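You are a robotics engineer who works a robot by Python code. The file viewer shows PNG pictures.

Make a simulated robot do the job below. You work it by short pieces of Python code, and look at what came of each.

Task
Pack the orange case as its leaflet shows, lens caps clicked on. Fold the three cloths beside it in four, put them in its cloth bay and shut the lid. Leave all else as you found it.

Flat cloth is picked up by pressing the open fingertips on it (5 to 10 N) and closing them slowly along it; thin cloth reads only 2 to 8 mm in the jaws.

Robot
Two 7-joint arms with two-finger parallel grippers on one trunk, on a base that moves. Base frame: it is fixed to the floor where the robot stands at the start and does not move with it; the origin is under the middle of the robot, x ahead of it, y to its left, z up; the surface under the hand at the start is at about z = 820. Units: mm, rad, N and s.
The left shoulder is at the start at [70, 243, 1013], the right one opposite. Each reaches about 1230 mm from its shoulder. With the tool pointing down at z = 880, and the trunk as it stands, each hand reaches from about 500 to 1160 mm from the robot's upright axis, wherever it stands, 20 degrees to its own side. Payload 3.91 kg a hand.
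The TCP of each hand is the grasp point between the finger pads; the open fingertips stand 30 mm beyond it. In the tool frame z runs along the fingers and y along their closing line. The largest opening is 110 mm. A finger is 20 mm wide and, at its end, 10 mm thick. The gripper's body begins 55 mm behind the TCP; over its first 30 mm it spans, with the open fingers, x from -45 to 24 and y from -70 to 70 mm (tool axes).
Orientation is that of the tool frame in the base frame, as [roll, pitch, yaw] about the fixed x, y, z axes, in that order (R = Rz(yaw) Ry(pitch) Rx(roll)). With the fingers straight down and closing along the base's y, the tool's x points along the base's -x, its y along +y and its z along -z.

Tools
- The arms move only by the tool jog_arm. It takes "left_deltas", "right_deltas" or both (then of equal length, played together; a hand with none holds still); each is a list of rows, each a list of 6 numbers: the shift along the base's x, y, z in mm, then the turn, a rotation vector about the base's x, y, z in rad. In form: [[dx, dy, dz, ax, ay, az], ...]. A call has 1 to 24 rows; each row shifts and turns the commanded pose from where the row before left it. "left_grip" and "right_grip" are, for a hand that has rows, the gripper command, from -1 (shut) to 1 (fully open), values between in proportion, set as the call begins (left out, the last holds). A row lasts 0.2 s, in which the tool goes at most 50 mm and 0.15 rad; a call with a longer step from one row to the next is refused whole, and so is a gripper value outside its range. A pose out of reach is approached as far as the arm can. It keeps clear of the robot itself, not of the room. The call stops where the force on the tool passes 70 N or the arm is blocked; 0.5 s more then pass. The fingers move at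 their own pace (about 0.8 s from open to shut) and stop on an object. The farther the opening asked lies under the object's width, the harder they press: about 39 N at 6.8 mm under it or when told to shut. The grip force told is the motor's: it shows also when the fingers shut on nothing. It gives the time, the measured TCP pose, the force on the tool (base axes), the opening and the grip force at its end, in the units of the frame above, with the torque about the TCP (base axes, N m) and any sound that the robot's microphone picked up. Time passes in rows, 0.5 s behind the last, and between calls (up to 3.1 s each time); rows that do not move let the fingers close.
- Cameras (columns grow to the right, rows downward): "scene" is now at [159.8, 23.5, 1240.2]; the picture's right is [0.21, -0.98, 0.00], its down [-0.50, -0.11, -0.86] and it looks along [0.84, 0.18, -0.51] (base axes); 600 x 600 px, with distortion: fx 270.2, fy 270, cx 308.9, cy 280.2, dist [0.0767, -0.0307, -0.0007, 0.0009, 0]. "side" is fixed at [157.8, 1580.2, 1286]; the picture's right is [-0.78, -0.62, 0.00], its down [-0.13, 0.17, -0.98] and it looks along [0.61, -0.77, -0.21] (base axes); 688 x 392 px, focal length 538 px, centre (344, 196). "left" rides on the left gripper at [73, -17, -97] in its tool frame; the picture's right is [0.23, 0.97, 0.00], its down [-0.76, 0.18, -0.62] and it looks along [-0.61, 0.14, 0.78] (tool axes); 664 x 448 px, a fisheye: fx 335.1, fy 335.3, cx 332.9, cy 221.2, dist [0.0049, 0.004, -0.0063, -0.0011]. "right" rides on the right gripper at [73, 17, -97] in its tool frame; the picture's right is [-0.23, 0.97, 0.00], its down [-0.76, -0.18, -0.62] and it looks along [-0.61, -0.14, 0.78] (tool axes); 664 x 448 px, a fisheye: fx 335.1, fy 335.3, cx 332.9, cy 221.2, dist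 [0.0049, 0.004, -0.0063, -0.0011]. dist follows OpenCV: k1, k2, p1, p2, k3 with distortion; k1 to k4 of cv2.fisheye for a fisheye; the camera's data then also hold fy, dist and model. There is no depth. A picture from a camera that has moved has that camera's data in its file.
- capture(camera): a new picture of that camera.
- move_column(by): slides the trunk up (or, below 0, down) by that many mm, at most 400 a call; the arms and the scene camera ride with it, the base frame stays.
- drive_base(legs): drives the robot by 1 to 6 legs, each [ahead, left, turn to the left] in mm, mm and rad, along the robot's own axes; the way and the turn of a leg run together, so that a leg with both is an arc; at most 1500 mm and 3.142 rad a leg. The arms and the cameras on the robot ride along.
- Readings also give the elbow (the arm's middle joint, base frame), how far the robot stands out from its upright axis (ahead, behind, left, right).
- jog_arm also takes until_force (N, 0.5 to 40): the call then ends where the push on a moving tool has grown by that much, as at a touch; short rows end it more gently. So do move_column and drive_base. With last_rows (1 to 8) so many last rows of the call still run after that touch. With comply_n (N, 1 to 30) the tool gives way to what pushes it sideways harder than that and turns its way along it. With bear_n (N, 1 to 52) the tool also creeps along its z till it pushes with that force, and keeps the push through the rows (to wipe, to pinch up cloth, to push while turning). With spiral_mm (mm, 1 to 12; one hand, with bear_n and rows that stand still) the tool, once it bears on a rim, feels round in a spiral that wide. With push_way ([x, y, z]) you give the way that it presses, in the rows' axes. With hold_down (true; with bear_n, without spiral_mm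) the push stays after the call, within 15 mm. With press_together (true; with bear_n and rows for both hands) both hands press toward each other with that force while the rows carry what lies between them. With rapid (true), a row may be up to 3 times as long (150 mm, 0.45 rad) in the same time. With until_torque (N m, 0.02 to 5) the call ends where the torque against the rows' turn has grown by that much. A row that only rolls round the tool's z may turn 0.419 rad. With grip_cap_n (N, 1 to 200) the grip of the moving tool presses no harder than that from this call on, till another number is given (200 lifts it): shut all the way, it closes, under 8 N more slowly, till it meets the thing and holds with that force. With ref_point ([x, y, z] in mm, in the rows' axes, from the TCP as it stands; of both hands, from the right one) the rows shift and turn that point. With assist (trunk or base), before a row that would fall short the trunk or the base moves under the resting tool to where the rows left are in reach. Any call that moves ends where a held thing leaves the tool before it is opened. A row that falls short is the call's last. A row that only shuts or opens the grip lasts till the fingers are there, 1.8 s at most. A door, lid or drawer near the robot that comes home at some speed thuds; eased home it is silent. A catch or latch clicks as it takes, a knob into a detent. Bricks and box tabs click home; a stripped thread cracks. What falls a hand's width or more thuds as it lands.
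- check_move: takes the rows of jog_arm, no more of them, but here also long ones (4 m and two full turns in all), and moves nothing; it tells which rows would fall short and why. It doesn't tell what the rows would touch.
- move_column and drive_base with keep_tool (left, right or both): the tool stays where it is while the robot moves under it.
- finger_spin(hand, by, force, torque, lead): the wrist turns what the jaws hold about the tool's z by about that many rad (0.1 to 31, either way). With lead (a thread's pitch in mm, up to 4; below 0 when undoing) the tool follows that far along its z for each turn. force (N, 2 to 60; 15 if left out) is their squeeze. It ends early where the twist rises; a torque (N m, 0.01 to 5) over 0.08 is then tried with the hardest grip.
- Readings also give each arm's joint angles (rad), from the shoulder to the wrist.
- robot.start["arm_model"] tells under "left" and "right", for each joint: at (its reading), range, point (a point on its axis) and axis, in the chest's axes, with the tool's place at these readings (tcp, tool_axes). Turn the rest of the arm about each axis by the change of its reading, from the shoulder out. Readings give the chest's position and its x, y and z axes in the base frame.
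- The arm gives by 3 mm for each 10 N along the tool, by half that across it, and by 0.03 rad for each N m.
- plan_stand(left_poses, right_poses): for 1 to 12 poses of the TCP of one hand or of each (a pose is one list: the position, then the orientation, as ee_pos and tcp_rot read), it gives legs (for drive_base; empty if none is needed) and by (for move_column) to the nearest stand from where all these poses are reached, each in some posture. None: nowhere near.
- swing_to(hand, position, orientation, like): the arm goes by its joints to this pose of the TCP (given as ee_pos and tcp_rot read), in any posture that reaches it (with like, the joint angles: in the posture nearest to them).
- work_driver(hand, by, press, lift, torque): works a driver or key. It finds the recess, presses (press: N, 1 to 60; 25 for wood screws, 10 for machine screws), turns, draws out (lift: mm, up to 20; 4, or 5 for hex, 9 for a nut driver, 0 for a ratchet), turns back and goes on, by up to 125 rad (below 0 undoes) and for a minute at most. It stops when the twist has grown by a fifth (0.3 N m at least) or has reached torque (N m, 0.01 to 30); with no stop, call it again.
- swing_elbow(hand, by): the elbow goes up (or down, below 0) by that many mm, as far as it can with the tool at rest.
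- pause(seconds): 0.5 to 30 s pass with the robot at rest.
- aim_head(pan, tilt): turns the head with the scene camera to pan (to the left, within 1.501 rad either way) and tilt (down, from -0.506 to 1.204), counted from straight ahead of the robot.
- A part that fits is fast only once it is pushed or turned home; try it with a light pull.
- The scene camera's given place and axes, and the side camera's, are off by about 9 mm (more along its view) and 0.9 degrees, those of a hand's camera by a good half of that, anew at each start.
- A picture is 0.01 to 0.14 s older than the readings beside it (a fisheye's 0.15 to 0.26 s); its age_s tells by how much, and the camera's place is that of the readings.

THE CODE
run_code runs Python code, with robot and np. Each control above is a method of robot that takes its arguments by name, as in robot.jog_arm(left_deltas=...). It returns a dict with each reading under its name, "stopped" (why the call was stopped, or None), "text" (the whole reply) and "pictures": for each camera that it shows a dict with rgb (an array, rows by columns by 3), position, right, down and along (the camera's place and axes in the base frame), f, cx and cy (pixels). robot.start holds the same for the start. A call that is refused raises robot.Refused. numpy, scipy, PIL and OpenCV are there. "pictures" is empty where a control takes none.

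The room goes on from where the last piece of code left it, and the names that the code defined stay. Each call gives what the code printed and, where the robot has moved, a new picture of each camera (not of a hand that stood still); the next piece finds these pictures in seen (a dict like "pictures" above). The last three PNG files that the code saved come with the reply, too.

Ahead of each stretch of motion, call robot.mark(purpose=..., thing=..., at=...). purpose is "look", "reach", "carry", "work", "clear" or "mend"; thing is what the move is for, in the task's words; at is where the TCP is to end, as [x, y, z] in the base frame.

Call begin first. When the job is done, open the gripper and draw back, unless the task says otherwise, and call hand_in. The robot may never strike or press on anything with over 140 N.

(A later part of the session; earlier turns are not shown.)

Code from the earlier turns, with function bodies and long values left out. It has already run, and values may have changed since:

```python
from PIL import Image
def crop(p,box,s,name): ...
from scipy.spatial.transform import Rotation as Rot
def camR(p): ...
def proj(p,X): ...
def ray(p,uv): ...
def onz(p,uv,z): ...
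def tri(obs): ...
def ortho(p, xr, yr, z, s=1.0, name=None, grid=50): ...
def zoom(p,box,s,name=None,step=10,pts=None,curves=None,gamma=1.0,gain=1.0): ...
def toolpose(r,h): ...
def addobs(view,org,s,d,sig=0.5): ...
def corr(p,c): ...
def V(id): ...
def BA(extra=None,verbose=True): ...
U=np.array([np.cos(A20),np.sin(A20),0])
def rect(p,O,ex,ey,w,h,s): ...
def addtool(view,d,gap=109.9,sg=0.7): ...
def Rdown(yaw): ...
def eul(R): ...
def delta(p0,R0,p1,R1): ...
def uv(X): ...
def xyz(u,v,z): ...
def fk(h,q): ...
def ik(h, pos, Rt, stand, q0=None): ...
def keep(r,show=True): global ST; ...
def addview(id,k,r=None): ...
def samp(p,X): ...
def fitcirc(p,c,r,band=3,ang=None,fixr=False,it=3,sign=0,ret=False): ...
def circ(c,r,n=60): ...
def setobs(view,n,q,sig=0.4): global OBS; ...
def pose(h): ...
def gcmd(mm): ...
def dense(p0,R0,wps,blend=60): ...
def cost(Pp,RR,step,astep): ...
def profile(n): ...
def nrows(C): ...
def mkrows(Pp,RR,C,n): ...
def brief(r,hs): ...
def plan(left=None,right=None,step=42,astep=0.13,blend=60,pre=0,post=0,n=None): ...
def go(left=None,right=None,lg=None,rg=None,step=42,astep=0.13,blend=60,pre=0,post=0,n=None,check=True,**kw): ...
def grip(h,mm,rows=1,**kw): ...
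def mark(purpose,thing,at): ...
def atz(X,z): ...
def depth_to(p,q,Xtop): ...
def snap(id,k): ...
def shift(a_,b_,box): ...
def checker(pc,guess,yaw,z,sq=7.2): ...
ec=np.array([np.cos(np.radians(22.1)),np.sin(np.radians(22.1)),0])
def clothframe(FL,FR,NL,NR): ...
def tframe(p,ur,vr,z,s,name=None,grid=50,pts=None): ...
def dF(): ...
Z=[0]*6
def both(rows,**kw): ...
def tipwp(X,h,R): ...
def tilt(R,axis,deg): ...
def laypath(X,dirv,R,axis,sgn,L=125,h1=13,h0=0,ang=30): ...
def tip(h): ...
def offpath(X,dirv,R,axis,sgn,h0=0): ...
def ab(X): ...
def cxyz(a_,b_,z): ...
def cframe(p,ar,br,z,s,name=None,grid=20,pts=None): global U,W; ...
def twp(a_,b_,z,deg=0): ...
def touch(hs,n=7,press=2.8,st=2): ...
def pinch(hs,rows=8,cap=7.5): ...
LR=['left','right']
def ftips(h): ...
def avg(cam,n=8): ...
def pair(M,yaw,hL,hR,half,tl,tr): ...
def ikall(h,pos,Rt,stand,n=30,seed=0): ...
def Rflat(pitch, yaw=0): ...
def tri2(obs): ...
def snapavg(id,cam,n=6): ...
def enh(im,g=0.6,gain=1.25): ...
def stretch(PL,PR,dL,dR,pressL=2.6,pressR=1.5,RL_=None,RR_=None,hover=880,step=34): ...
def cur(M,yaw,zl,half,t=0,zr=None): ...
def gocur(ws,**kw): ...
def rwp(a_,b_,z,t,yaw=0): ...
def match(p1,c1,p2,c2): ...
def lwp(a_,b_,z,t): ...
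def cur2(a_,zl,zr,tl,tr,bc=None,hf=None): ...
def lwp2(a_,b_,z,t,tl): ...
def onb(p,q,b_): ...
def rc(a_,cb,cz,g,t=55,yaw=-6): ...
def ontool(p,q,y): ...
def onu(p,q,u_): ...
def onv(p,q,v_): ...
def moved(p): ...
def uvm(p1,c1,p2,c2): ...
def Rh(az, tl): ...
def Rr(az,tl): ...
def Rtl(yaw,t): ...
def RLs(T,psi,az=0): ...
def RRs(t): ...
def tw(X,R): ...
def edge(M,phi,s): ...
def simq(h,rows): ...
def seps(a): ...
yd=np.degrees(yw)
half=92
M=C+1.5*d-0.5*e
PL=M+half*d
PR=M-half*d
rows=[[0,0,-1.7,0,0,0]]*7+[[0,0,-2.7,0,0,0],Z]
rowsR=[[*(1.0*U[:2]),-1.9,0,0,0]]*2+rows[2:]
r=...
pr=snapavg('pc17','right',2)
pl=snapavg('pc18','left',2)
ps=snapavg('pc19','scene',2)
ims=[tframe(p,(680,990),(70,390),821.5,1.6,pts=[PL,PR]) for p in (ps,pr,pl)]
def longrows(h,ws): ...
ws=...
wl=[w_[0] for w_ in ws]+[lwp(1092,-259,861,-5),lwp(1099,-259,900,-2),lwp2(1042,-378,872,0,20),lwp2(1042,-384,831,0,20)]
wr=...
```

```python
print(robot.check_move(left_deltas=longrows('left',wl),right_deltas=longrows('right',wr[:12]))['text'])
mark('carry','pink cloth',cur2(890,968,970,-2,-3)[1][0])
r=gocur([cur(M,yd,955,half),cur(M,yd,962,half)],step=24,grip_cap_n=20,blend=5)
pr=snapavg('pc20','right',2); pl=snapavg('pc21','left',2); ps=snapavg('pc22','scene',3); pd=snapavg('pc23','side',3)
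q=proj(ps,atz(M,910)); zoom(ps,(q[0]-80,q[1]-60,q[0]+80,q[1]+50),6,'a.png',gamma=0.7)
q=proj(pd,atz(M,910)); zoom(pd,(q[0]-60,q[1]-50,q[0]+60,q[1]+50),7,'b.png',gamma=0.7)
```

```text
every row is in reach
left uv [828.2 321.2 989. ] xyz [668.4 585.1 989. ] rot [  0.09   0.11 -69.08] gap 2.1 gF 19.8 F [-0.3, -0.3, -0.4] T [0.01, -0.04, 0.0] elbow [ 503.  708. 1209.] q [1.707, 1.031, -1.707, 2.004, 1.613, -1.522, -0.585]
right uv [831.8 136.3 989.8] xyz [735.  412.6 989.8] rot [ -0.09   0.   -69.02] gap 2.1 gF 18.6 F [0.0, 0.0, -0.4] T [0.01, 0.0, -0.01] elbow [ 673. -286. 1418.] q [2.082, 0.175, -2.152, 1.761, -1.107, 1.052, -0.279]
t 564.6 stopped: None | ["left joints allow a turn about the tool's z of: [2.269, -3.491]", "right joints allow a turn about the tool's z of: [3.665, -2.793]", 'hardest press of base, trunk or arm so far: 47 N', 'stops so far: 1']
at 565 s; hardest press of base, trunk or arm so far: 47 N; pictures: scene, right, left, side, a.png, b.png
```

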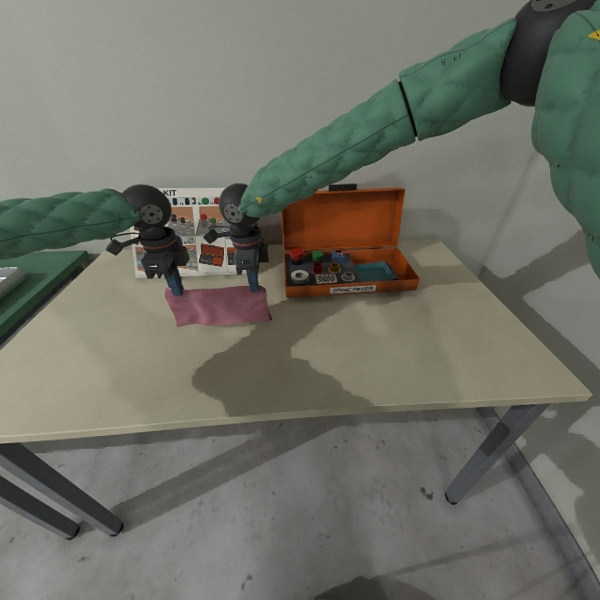

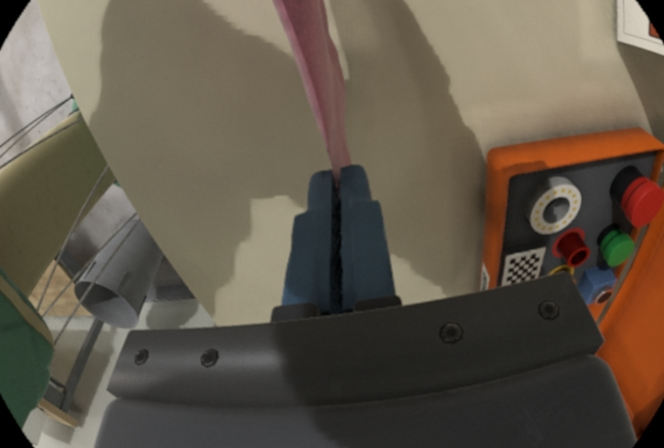

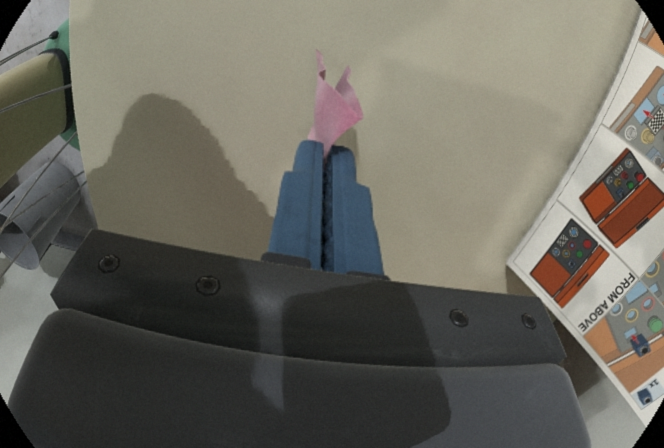

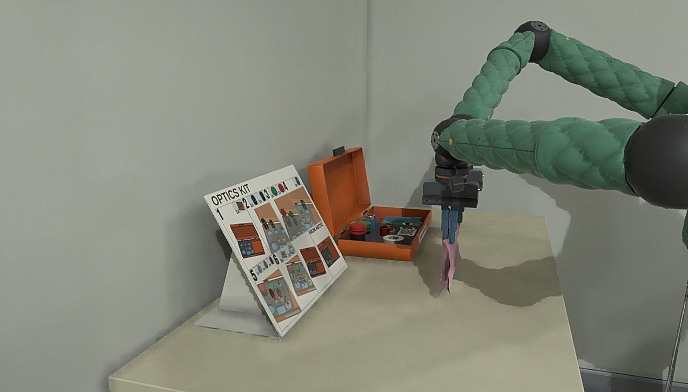

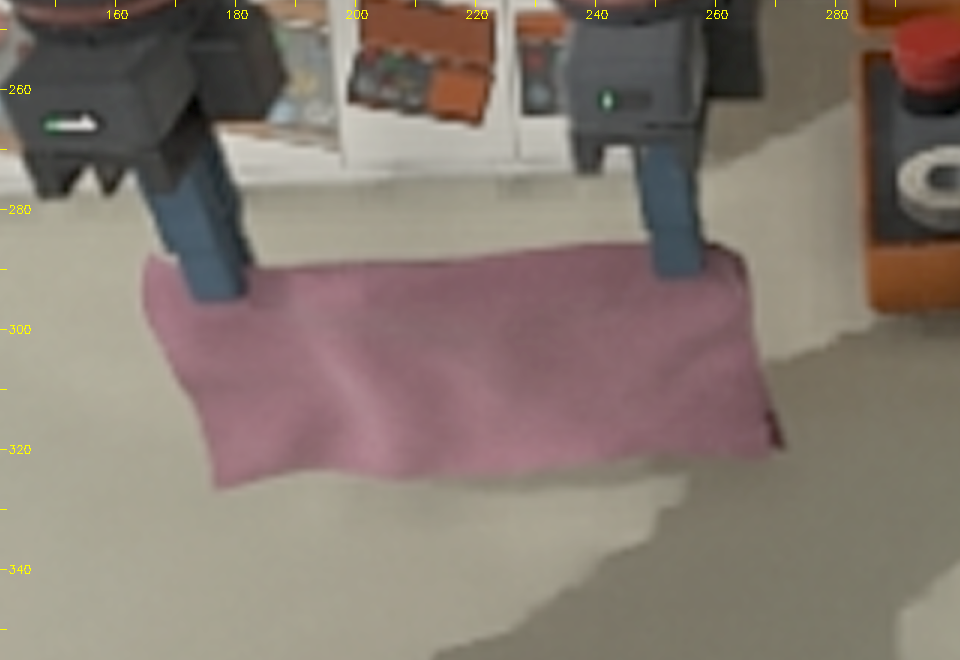

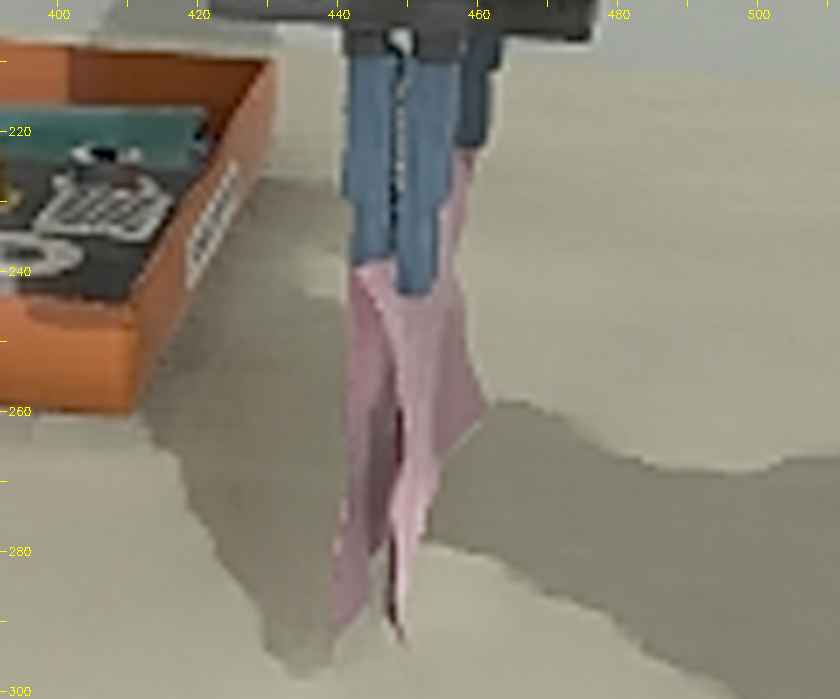

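```python
ws=[cur2(872,966,968,-1,-2,bc=-250),cur2(905,962,966,-4,-6)]
mark('carry','pink cloth',cur2(1085,872,877,-7,-14)[1][0])
r=gocur(ws,step=34,blend=80,post=1)
ps=snapavg('pc24','scene',3)
q=proj(ps,cxyz(905,-349,910)); zoom(ps,(q[0]-80,q[1]-60,q[0]+80,q[1]+50),6,'a.png',gamma=0.7)
```

```text
left uv [ 915.8 -223.3  992.3] xyz [936.9 103.4 992.3] rot [ -3.93  -0.17 -68.22] gap 2.1 gF 19.5 F [0.2, -0.1, -0.2] T [0.01, 0.02, 0.0] elbow [ 736.  249. 1213.] q [1.653, 0.045, -1.648, 1.323, 1.726, -1.529, -0.267]
right uv [ 923.4 -406.4  995.8] xyz [1006.7  -66.1  995.8] rot [ -6.11   0.17 -67.93] gap 2.1 gF 19.6 F [-0.1, -0.1, -0.2] T [0.02, -0.02, 0.0] elbow [ 507. -646. 1299.] q [2.018, 0.953, -2.155, 1.655, -1.279, 1.428, -1.021]
t 570.6 stopped: None | ["left joints allow a turn about the tool's z of: [2.618, -3.316]", "right joints allow a turn about the tool's z of: [4.014, -1.92]", 'hardest press of base, trunk or arm so far: 47 N', 'stops so far: 1']
at 571 s; hardest press of base, trunk or arm so far: 47 N; pictures: scene, right, left, side, a.png
```

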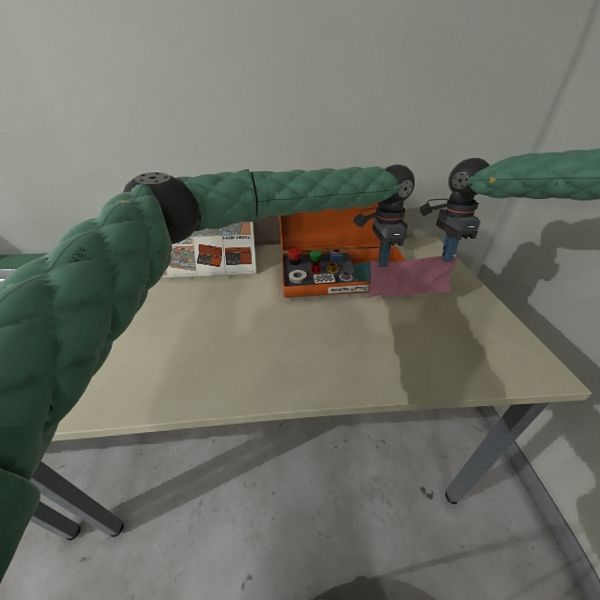

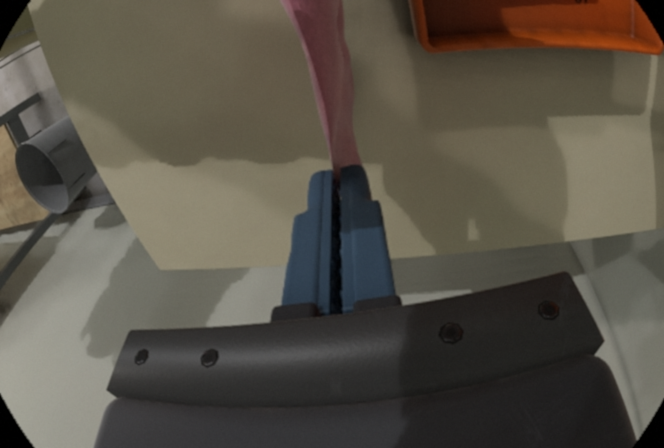

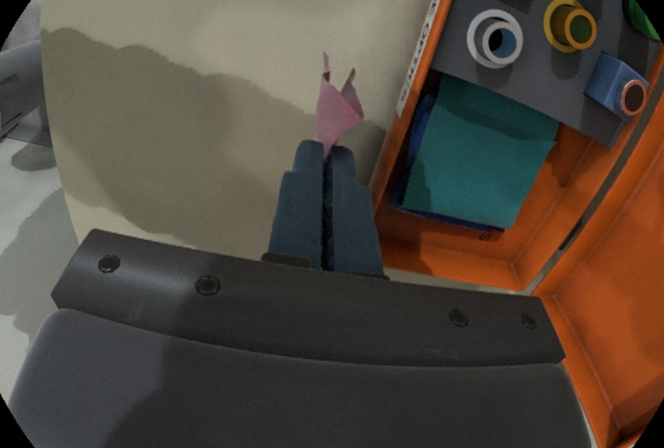

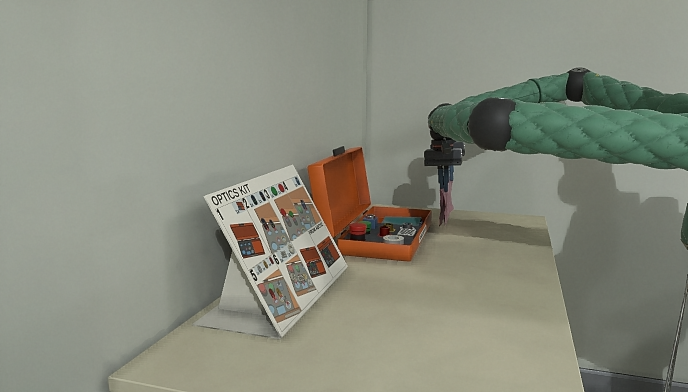

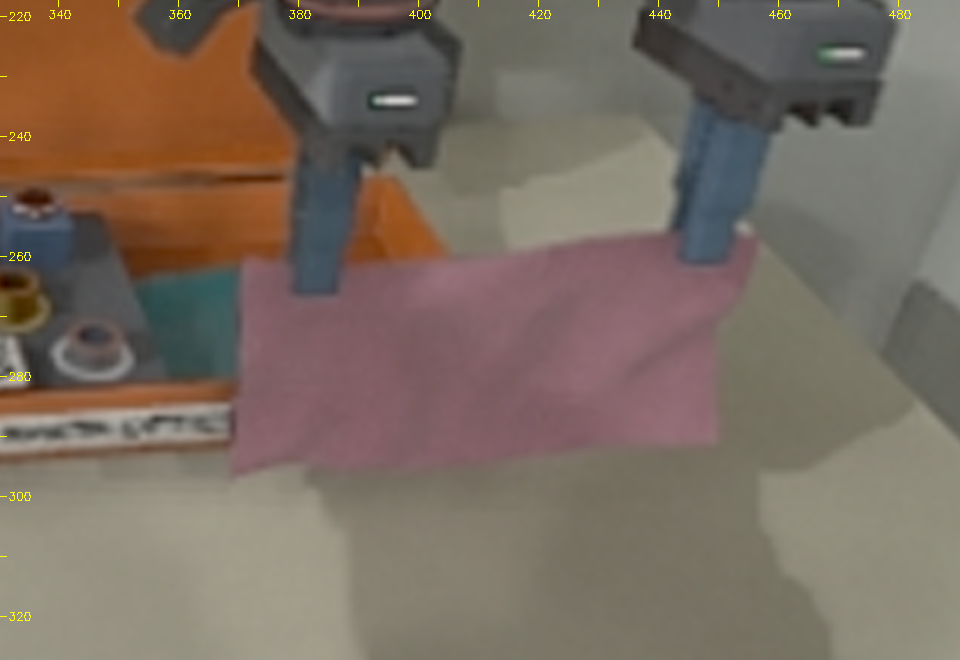

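```python
BC=-350
ws=[cur2(935,944,948,-6,-10),cur2(985,932,938,-7,-14),cur2(1035,908,912,-7,-14),cur2(1070,886,890,-7,-14),cur2(1085,872,878,-6,-14)]
r=gocur(ws,step=17,blend=30,post=1)
pr=snapavg('pc25','right',2); pl=snapavg('pc26','left',2); ps=snapavg('pc27','scene',3)
ims=[cframe(p,(940,1160),(-500,-200),856,1.7) for p in (ps,pr,pl)]
Image.fromarray(np.hstack([enh(i,0.7,1.3) for i in ims])).save('a.png')
q=proj(ps,cxyz(1030,-349,860)); zoom(ps,(q[0]-70,q[1]-50,q[0]+70,q[1]+40),7,'b.png',gamma=0.7)
```

```text
left uv [1098.4 -219.2  901.4] xyz [1107.1  169.7  901.4] rot [ -6.62   0.29 -67.87] gap 2.1 gF 19.6 F [0.2, -0.2, -0.1] T [0.01, 0.02, -0.01] elbow [ 705.   84. 1142.] q [1.518, -0.265, -1.658, 0.445, 1.686, -1.567, -0.822]
right uv [1107.7 -402.1  906.9] xyz [1178.4    1.   906.9] rot [-13.61   0.17 -67.99] gap 2.1 gF 18.8 F [0.0, 0.1, 0.0] T [-0.01, -0.01, -0.01] elbow [ 661. -491. 1225.] q [1.724, 0.574, -2.096, 0.929, -1.141, 1.525, -1.347]
t 574.2 stopped: None | ["left joints allow a turn about the tool's z of: [2.094, -3.84]", "right joints allow a turn about the tool's z of: [4.363, -1.571]", 'hardest press of base, trunk or arm so far: 47 N', 'stops so far: 1']
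at 574 s; hardest press of base, trunk or arm so far: 47 N; pictures: scene, right, left, side, a.png, b.png
```

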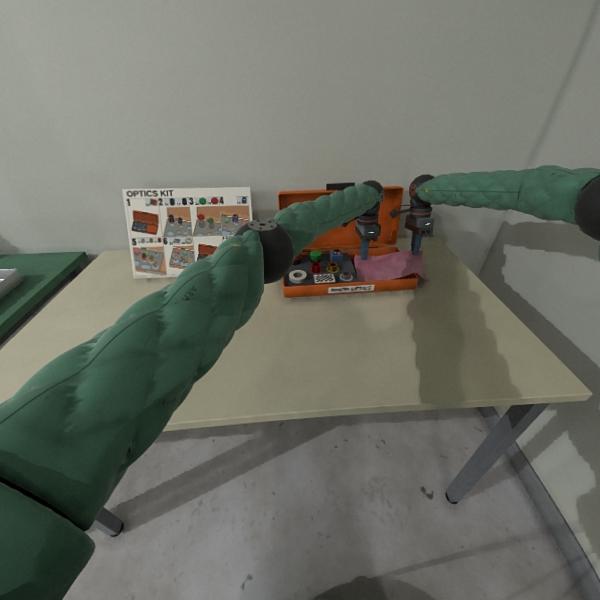

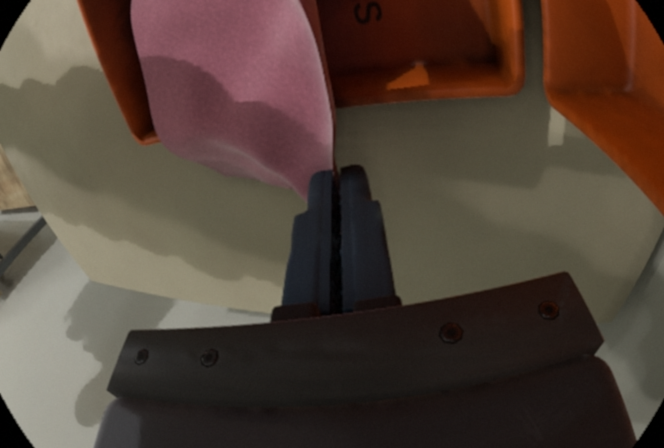

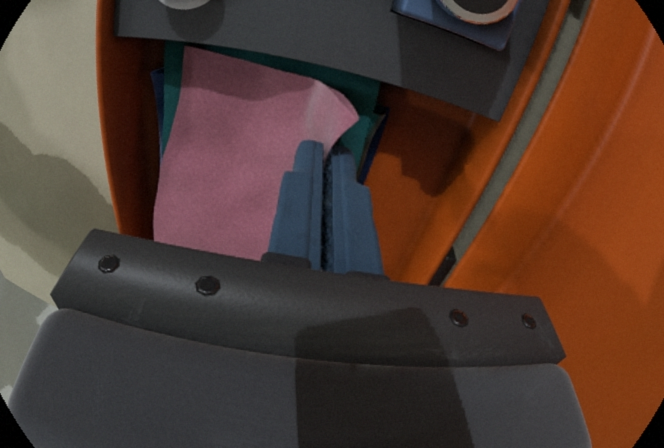

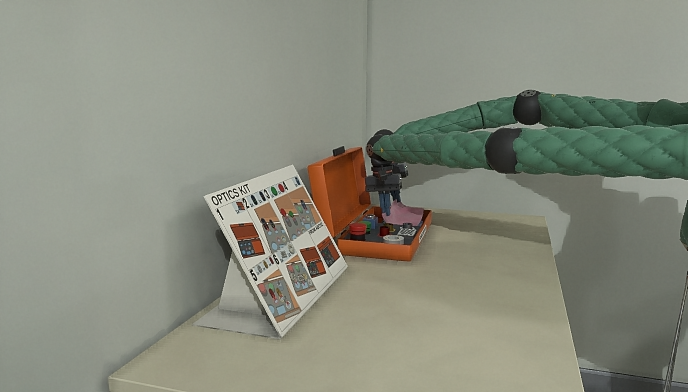

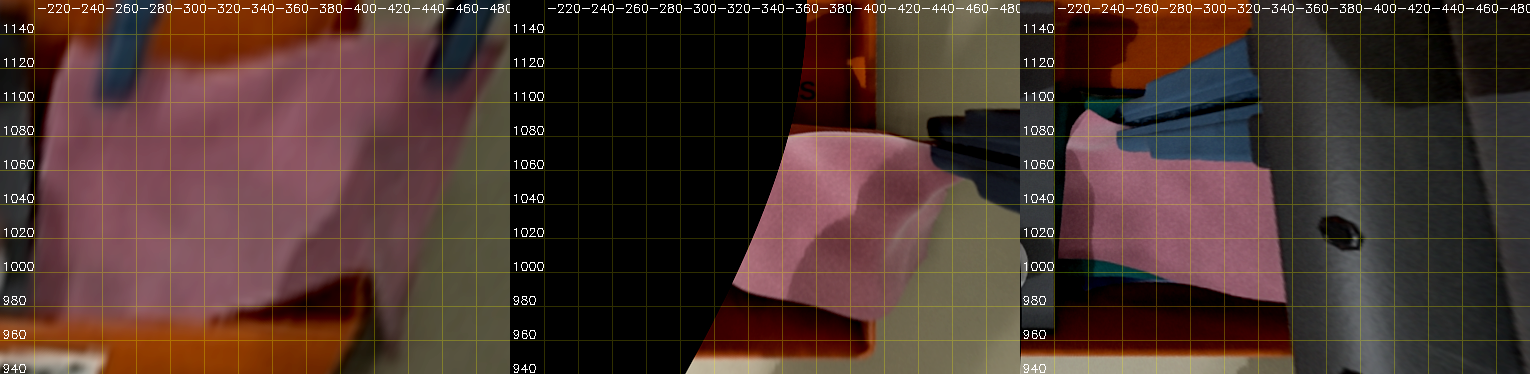

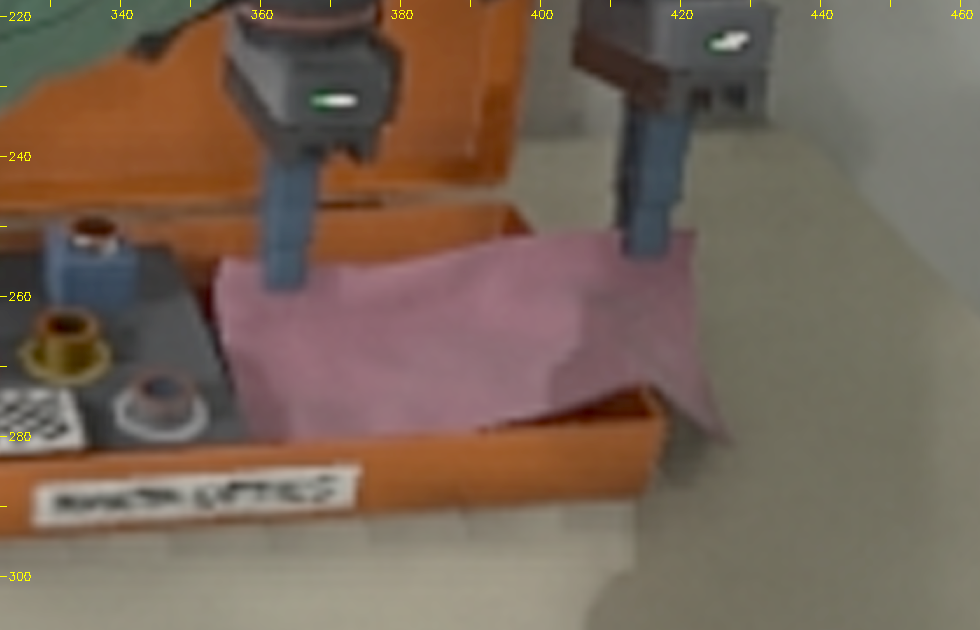

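```python
mark('clear','pink cloth',cxyz(1080,-465,965))
pR,RR_=pose('right')
r=go(left=[lwp(1097,-259,859,-2)],right=[(pR+6*ec+[0,0,8],RR_),(pR+14*ec+[0,0,30],RR_)],rg=18,pre=2,step=12,blend=8)
mark('reach','pink cloth',rwp(1046,-492,912,48,-3)[0])
r=go(right=[(cxyz(1080,-465,965),tilt(Rdown(np.radians(-40)),ec,10)),(cxyz(1055,-505,962),tilt(Rdown(0),ec,32)),rwp(1046,-492,912,48,-3)],rg=58,step=36,astep=0.14,blend=30)
pr=snapavg('pc28','right',2); pl=snapavg('pc29','left',2); ps=snapavg('pc30','scene',3)
ims=[cframe(p,(940,1160),(-500,-200),853,1.7) for p in (ps,pr,pl)]
Image.fromarray(np.hstack([enh(i,0.7,1.3) for i in ims])).save('a.png')
q=proj(ps,cxyz(1030,-349,860)); zoom(ps,(q[0]-70,q[1]-50,q[0]+70,q[1]+40),7,'b.png',gamma=0.7)
```

```text
left uv [1105.3 -217.3  889.3] xyz [1113.   173.8  889.3] rot [ -1.81  -0.11 -67.87] gap 2.1 gF 20.4 F [-0.2, -0.2, 0.3] T [0.02, -0.03, -0.01] elbow [ 713.  105. 1139.] q [1.515, -0.225, -1.676, 0.532, 1.641, -1.485, -0.773]
right uv [1122.6 -401.5  937.3] xyz [1192.2    6.7  937.3] rot [-13.67   0.4  -67.99] gap 17.8 gF 0.1 F [-0.1, 0.2, -0.3] T [-0.04, -0.01, 0.0] elbow [ 668. -476. 1233.] q [1.735, 0.546, -2.08, 0.864, -1.134, 1.573, -1.377]
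t 576.1 stopped: None | ["left joints allow a turn about the tool's z of: [2.094, -3.84]", "right joints allow a turn about the tool's z of: [4.538, -1.571]", 'hardest press of base, trunk or arm so far: 47 N', 'stops so far: 1']
right uv [1062.4 -476.9  930.9] xyz [1161.4  -84.8  930.9] rot [47.99 -0.57 19.11] gap 58.1 gF 0.1 F [0.2, -0.2, 0.6] T [0.01, -0.01, -0.02] elbow [ 554. -581.  986.] q [1.021, 0.763, -0.621, 1.026, -1.36, 1.693, -2.985]
t 579.9 stopped: None | ["right joints allow a turn about the tool's z of: [6.109, 0.0]", 'hardest press of base, trunk or arm so far: 47 N', 'stops so far: 1']
at 580 s; hardest press of base, trunk or arm so far: 47 N; pictures: scene, right, left, side, a.png, b.png
```

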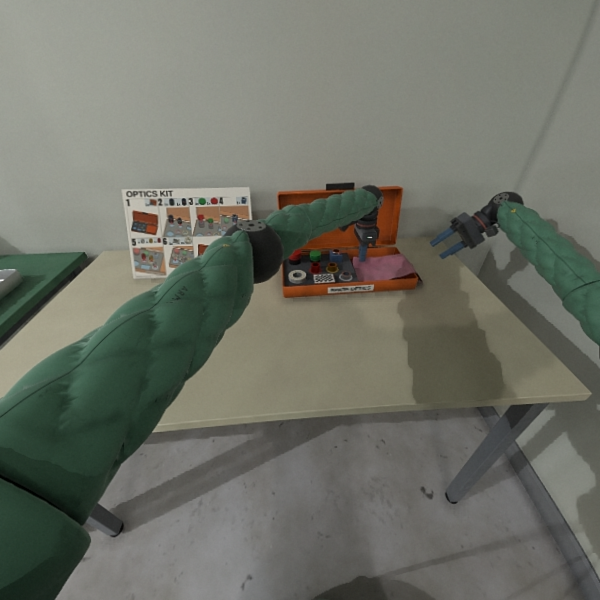

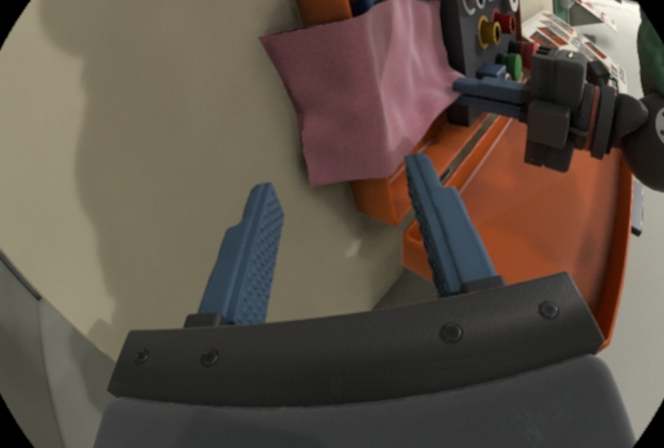

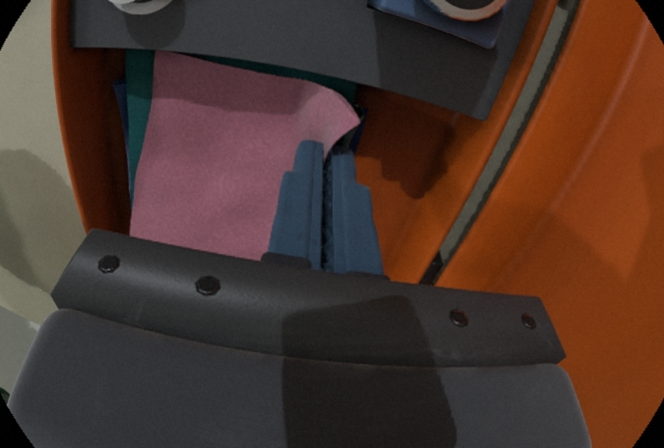

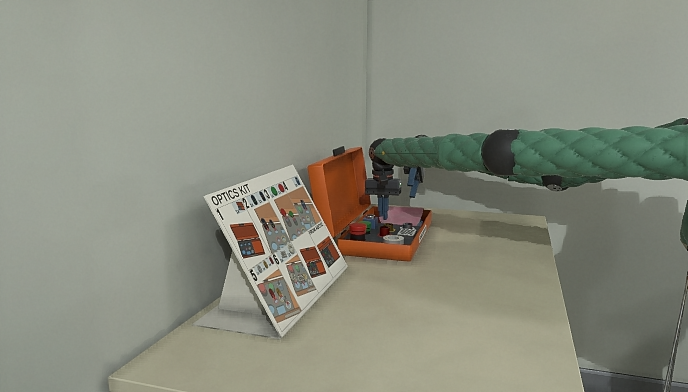

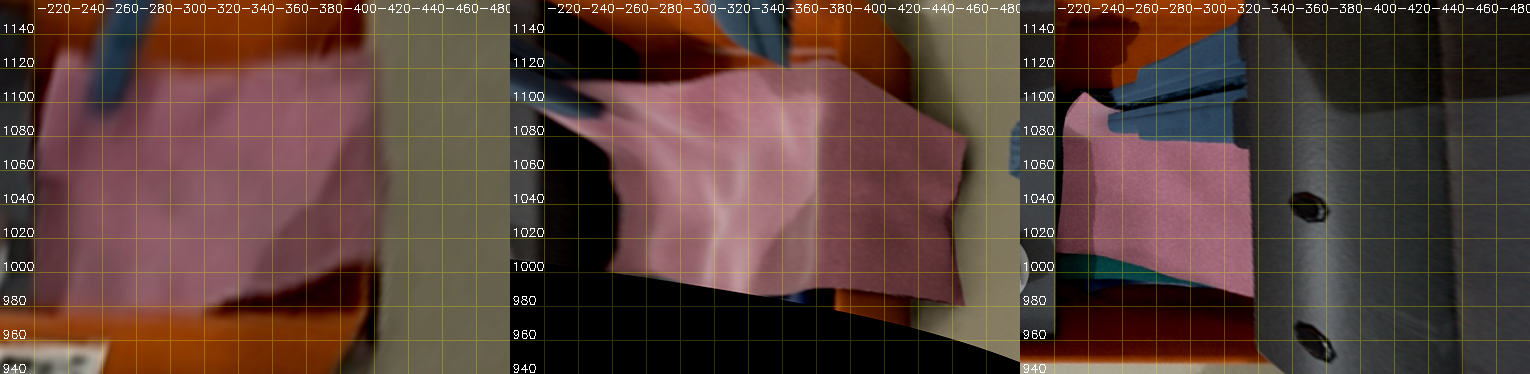

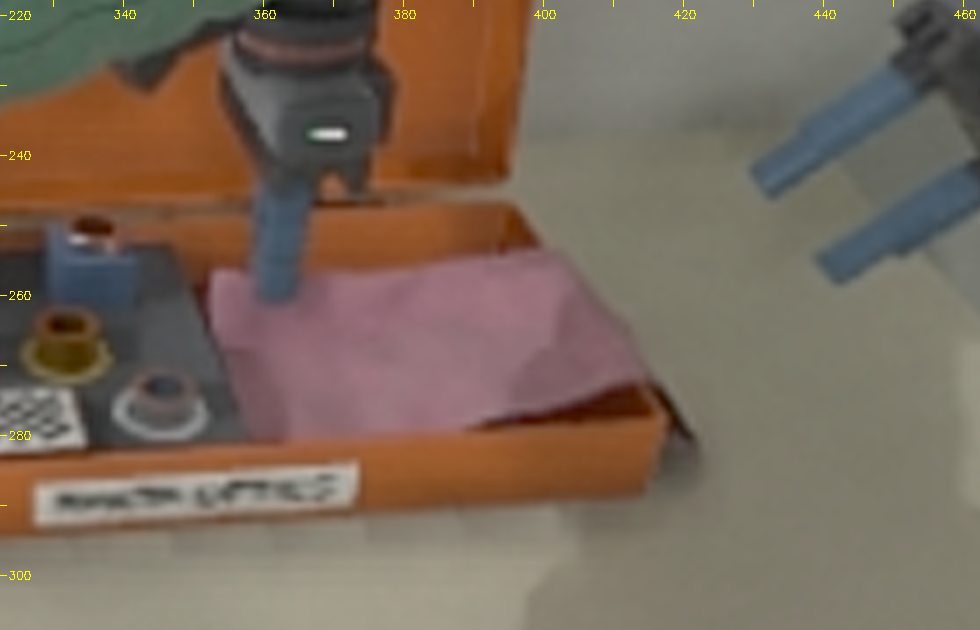

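```python
zoom(pr,(240,0,480,220),4,'a.png',gamma=0.7)
X,e_=tri2([(pr,(260.5,38)),(ps,(422,281.5))]); print('near corner',ab(X).round(1),e_)
for z in (822,828,835): print(z,[ab(onz(pr,np.array([q],float),z)).round(0) for q in [(260.5,38),(294,108),(309,186)]])
print([ab(onb(pr,np.array([q],float),-405)).round(0) for q in [(370,12),(380,95),(392,176)]])
cframe(pl,(960,1140),(-340,-200),852,4,'b.png')
```

```text
near corner [ 987.  -443.7  823.4] [2.4, 2.4]
822 [array([ 985., -445.,  822.]), array([1040., -438.,  822.]), array([1102., -449.,  822.])]
828 [array([ 985., -449.,  828.]), array([1038., -442.,  828.]), array([1098., -453.,  828.])]
835 [array([ 984., -454.,  835.]), array([1035., -447.,  835.]), array([1092., -457.,  835.])]
[array([ 986., -405.,  879.]), array([1042., -405.,  873.]), array([1110., -405.,  869.])]
at 580 s; hardest press of base, trunk or arm so far: 47 N; pictures: a.png, b.png
```

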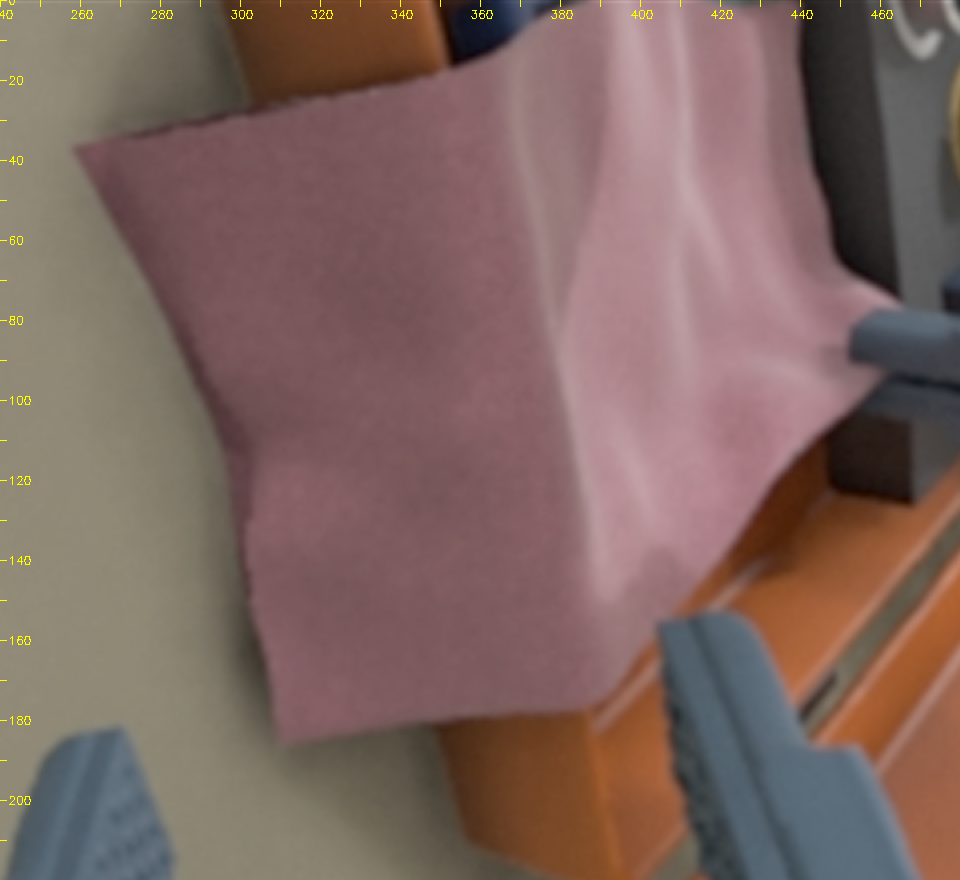

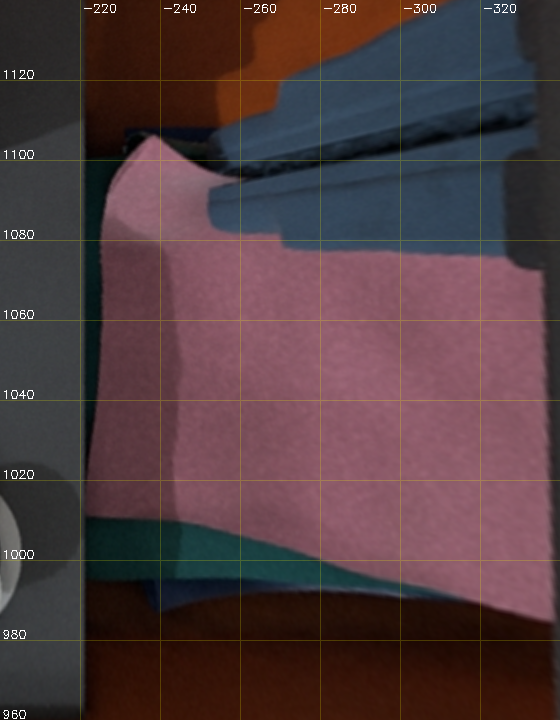

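```python
mark('clear','pink cloth',lwp(1106,-259,897,2)[0])
r=go(left=[lwp(1101,-259,870,-1),lwp(1107,-260,897,2)],lg=18,pre=2,step=14,blend=8)
mark('work','pink cloth',lwp2(1046,-383,833,0,20)[0])
r=go(left=[lwp2(1060,-350,900,0,14),lwp2(1046,-383,876,0,20)],lg=46,step=30,blend=25)
r=go(left=[lwp2(1046,-384,850,0,20),lwp2(1046,-383,834,0,20)],step=5,blend=5,until_force=3)
pr=snapavg('pc31','right',3); pl=snapavg('pc32','left',2); ps=snapavg('pc33','scene',3)
zoom(pr,(240,0,480,220),4,'a.png',gamma=0.7)
q=proj(ps,cxyz(1030,-349,860)); zoom(ps,(q[0]-70,q[1]-50,q[0]+70,q[1]+40),7,'b.png',gamma=0.7)
```

```text
left uv [1115.1 -218.2  927.2] xyz [1122.5  176.3  927.2] rot [  1.98  -0.23 -67.87] gap 17.8 gF 0.0 F [0.1, 0.1, -0.2] T [-0.01, 0.01, 0.0] elbow [ 716.  113. 1166.] q [1.569, -0.211, -1.716, 0.572, 1.663, -1.454, -0.75]
t 581.7 stopped: None | ["left joints allow a turn about the tool's z of: [2.094, -3.84]", 'hardest press of base, trunk or arm so far: 47 N', 'stops so far: 1']
left uv [1059.  -334.5  903.6] xyz [1109.5   47.9  903.6] rot [ -0.02 -19.88 -67.59] gap 45.8 gF 0.0 F [-0.2, 0.5, 0.2] T [-0.05, -0.03, 0.01] elbow [ 713.  111. 1127.] q [1.482, -0.213, -1.576, 0.703, 1.707, -1.22, -0.651]
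t 583.6 stopped: None | ["left joints allow a turn about the tool's z of: [2.269, -3.665]", 'hardest press of base, trunk or arm so far: 47 N', 'stops so far: 1']
left uv [1058.6 -333.6  862.1] xyz [1108.9   48.6  862.1] rot [  0.32 -19.88 -68.27] gap 45.8 gF 0.0 F [-0.2, 0.2, 0.0] T [-0.04, -0.05, 0.0] elbow [ 710.  106. 1107.] q [1.449, -0.222, -1.613, 0.681, 1.714, -1.178, -0.682]
t 586.4 stopped: None | ["left joints allow a turn about the tool's z of: [2.269, -3.665]", 'hardest press of base, trunk or arm so far: 47 N', 'stops so far: 1']
at 587 s; hardest press of base, trunk or arm so far: 47 N; pictures: scene, left, side, a.png, b.png
```

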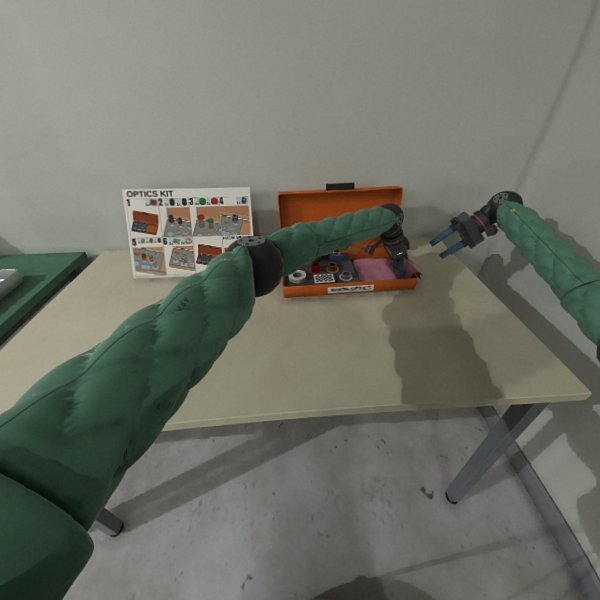

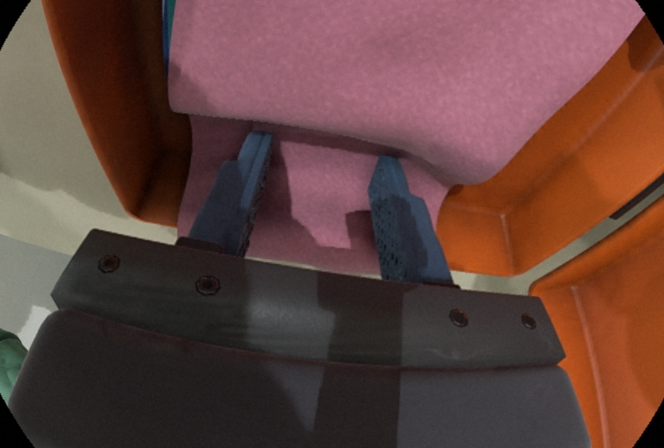

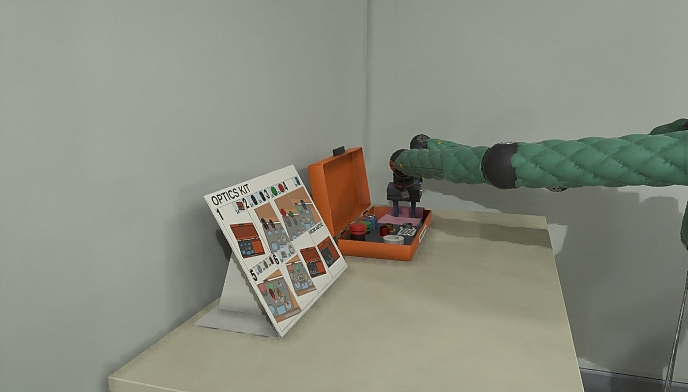

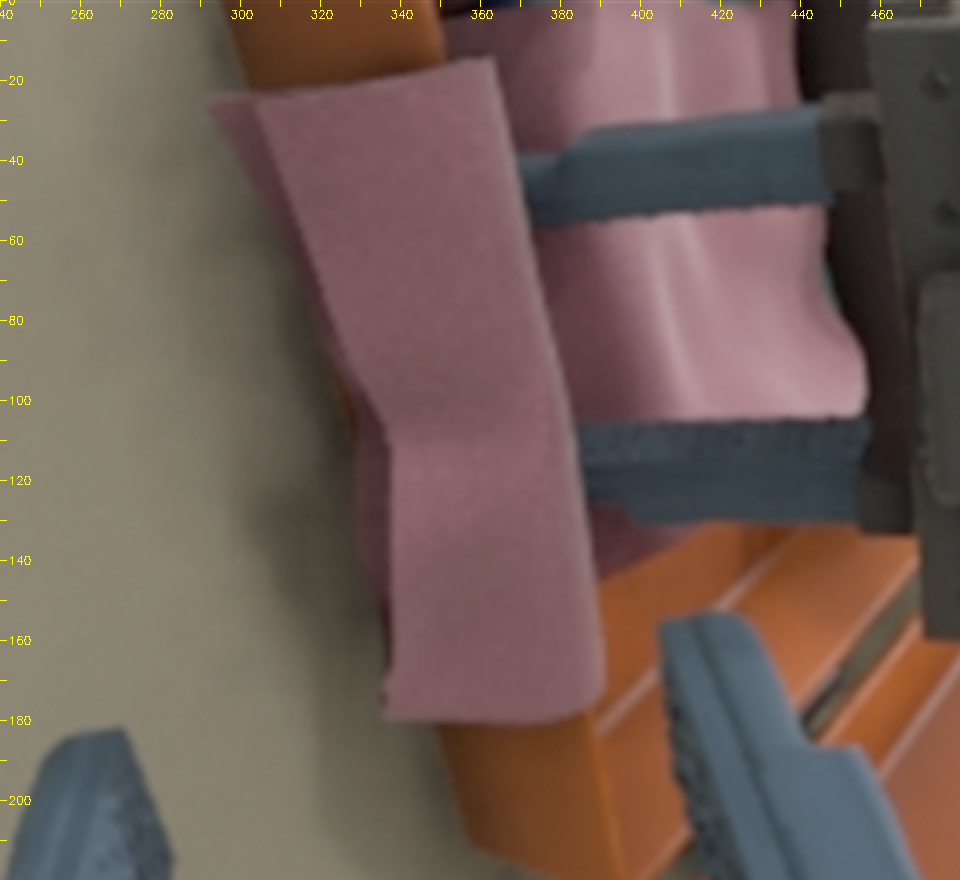

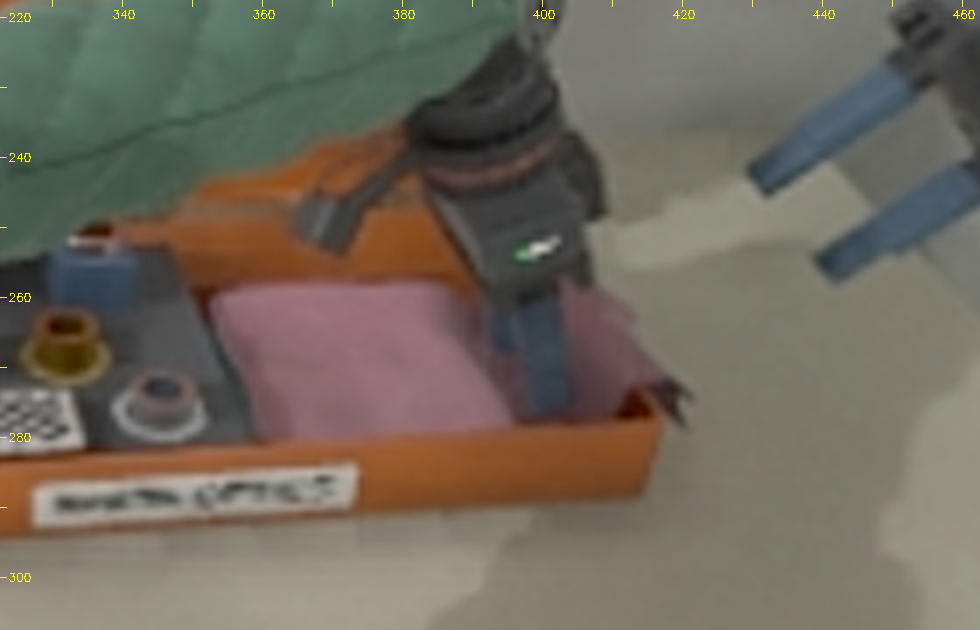

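```python
for n_,a_,b_ in [('near low',(292,25.5),(420,278.5)),('near top',(304,25),(421.5,274.5)),('far',(336,179.5),(413.5,264))]:
    X,e_=tri2([(pr,a_),(ps,b_)]); print(n_,ab(X).round(1),e_)
for z in (840,846,852,858): print(z,[ab(onz(pr,np.array([q],float),z)).round(0)[:2] for q in [(318,85),(329,112),(329,130),(337,112)]])
for g,w_ in [(58,rc(1045,-462,852,58)),(58,rc(1042,-434,835,58)),(58,rc(1042,-417,834.5,58)),(58,rc(1042,-420,851,58)),(26,rwp(1042,-409,877,55,-6)),(26,rc(1042,-409,869,26)),(2,rwp(1042,-403.5,877,55,-6))]:
    p,R=w_; print([ab(p+R@[0,y,30]).round(0)[1:] for y in (-g/2-10,-g/2,g/2,g/2+10)])
print(ab(tip('left')),[ab(x).round(0) for x in ftips('left')])
```

```text
near low [ 984.4 -429.9  839.6] [0.7, 0.7]
near top [ 985.6 -432.5  854.2] [1.6, 1.6]
far [1086.  -444.8  842.5] [10.2, 10.2]
840 [array([1028., -425.]), array([1050., -422.]), array([1062., -427.]), array([1053., -415.])]
846 [array([1026., -430.]), array([1047., -428.]), array([1058., -432.]), array([1050., -421.])]
852 [array([1023., -435.]), array([1044., -433.]), array([1055., -437.]), array([1047., -426.])]
858 [array([1021., -441.]), array([1040., -438.]), array([1051., -442.]), array([1044., -432.])]
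[array([-468.,  844.]), array([-462.,  852.]), array([-429.,  900.]), array([-423.,  908.])]
[array([-440.,  827.]), array([-434.,  835.]), array([-401.,  883.]), array([-395.,  891.])]
[array([-423.,  826.]), array([-417.,  834.]), array([-384.,  882.]), array([-378.,  890.])]
[array([-426.,  843.]), array([-420.,  851.]), array([-387.,  899.]), array([-381.,  907.])]
[array([-422.,  858.]), array([-416.,  866.]), array([-402.,  888.]), array([-396.,  896.])]
[array([-415.,  861.]), array([-409.,  869.]), array([-394.,  890.]), array([-388.,  898.])]
[array([-410.,  868.]), array([-404.,  876.]), array([-403.,  878.]), array([-397.,  886.])]
[1045.81 -382.37  833.89] [array([1023., -392.,  837.]), array([1013., -392.,  837.]), array([1069., -392.,  837.]), array([1079., -392.,  837.]), array([1023., -373.,  830.]), array([1013., -373.,  830.]), array([1069., -373.,  831.]), array([1079., -373.,  831.])]
at 587 s; hardest press of base, trunk or arm so far: 47 N; pictures: none, as the robot has not moved
```

```python
mark('reach','pink cloth',rwp(1044,-403.5,877,55,-6)[0])
r=go(right=[rc(1045,-462,850,58),rc(1044,-440,834.5,58)],step=20,blend=12)
pr=snapavg('pc34','right',3)
zoom(pr,(220,40,460,260),4,'a.png',gamma=0.7)
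```

```text
right uv [1056.  -409.2  875.2] xyz [1132.3  -23.3  875.2] rot [54.81  0.29 15.79] gap 58.1 gF 0.1 F [-0.2, -0.5, -0.4] T [0.11, -0.01, -0.09] elbow [ 537. -567.  934.] q [0.894, 0.726, -0.579, 1.117, -1.299, 1.55, -2.918]
t 588.3 stopped: None | ["right joints allow a turn about the tool's z of: [6.109, 0.0]", 'hardest press of base, trunk or arm so far: 47 N', 'stops so far: 1']
at 588 s; hardest press of base, trunk or arm so far: 47 N; pictures: scene, right, side, a.png
```

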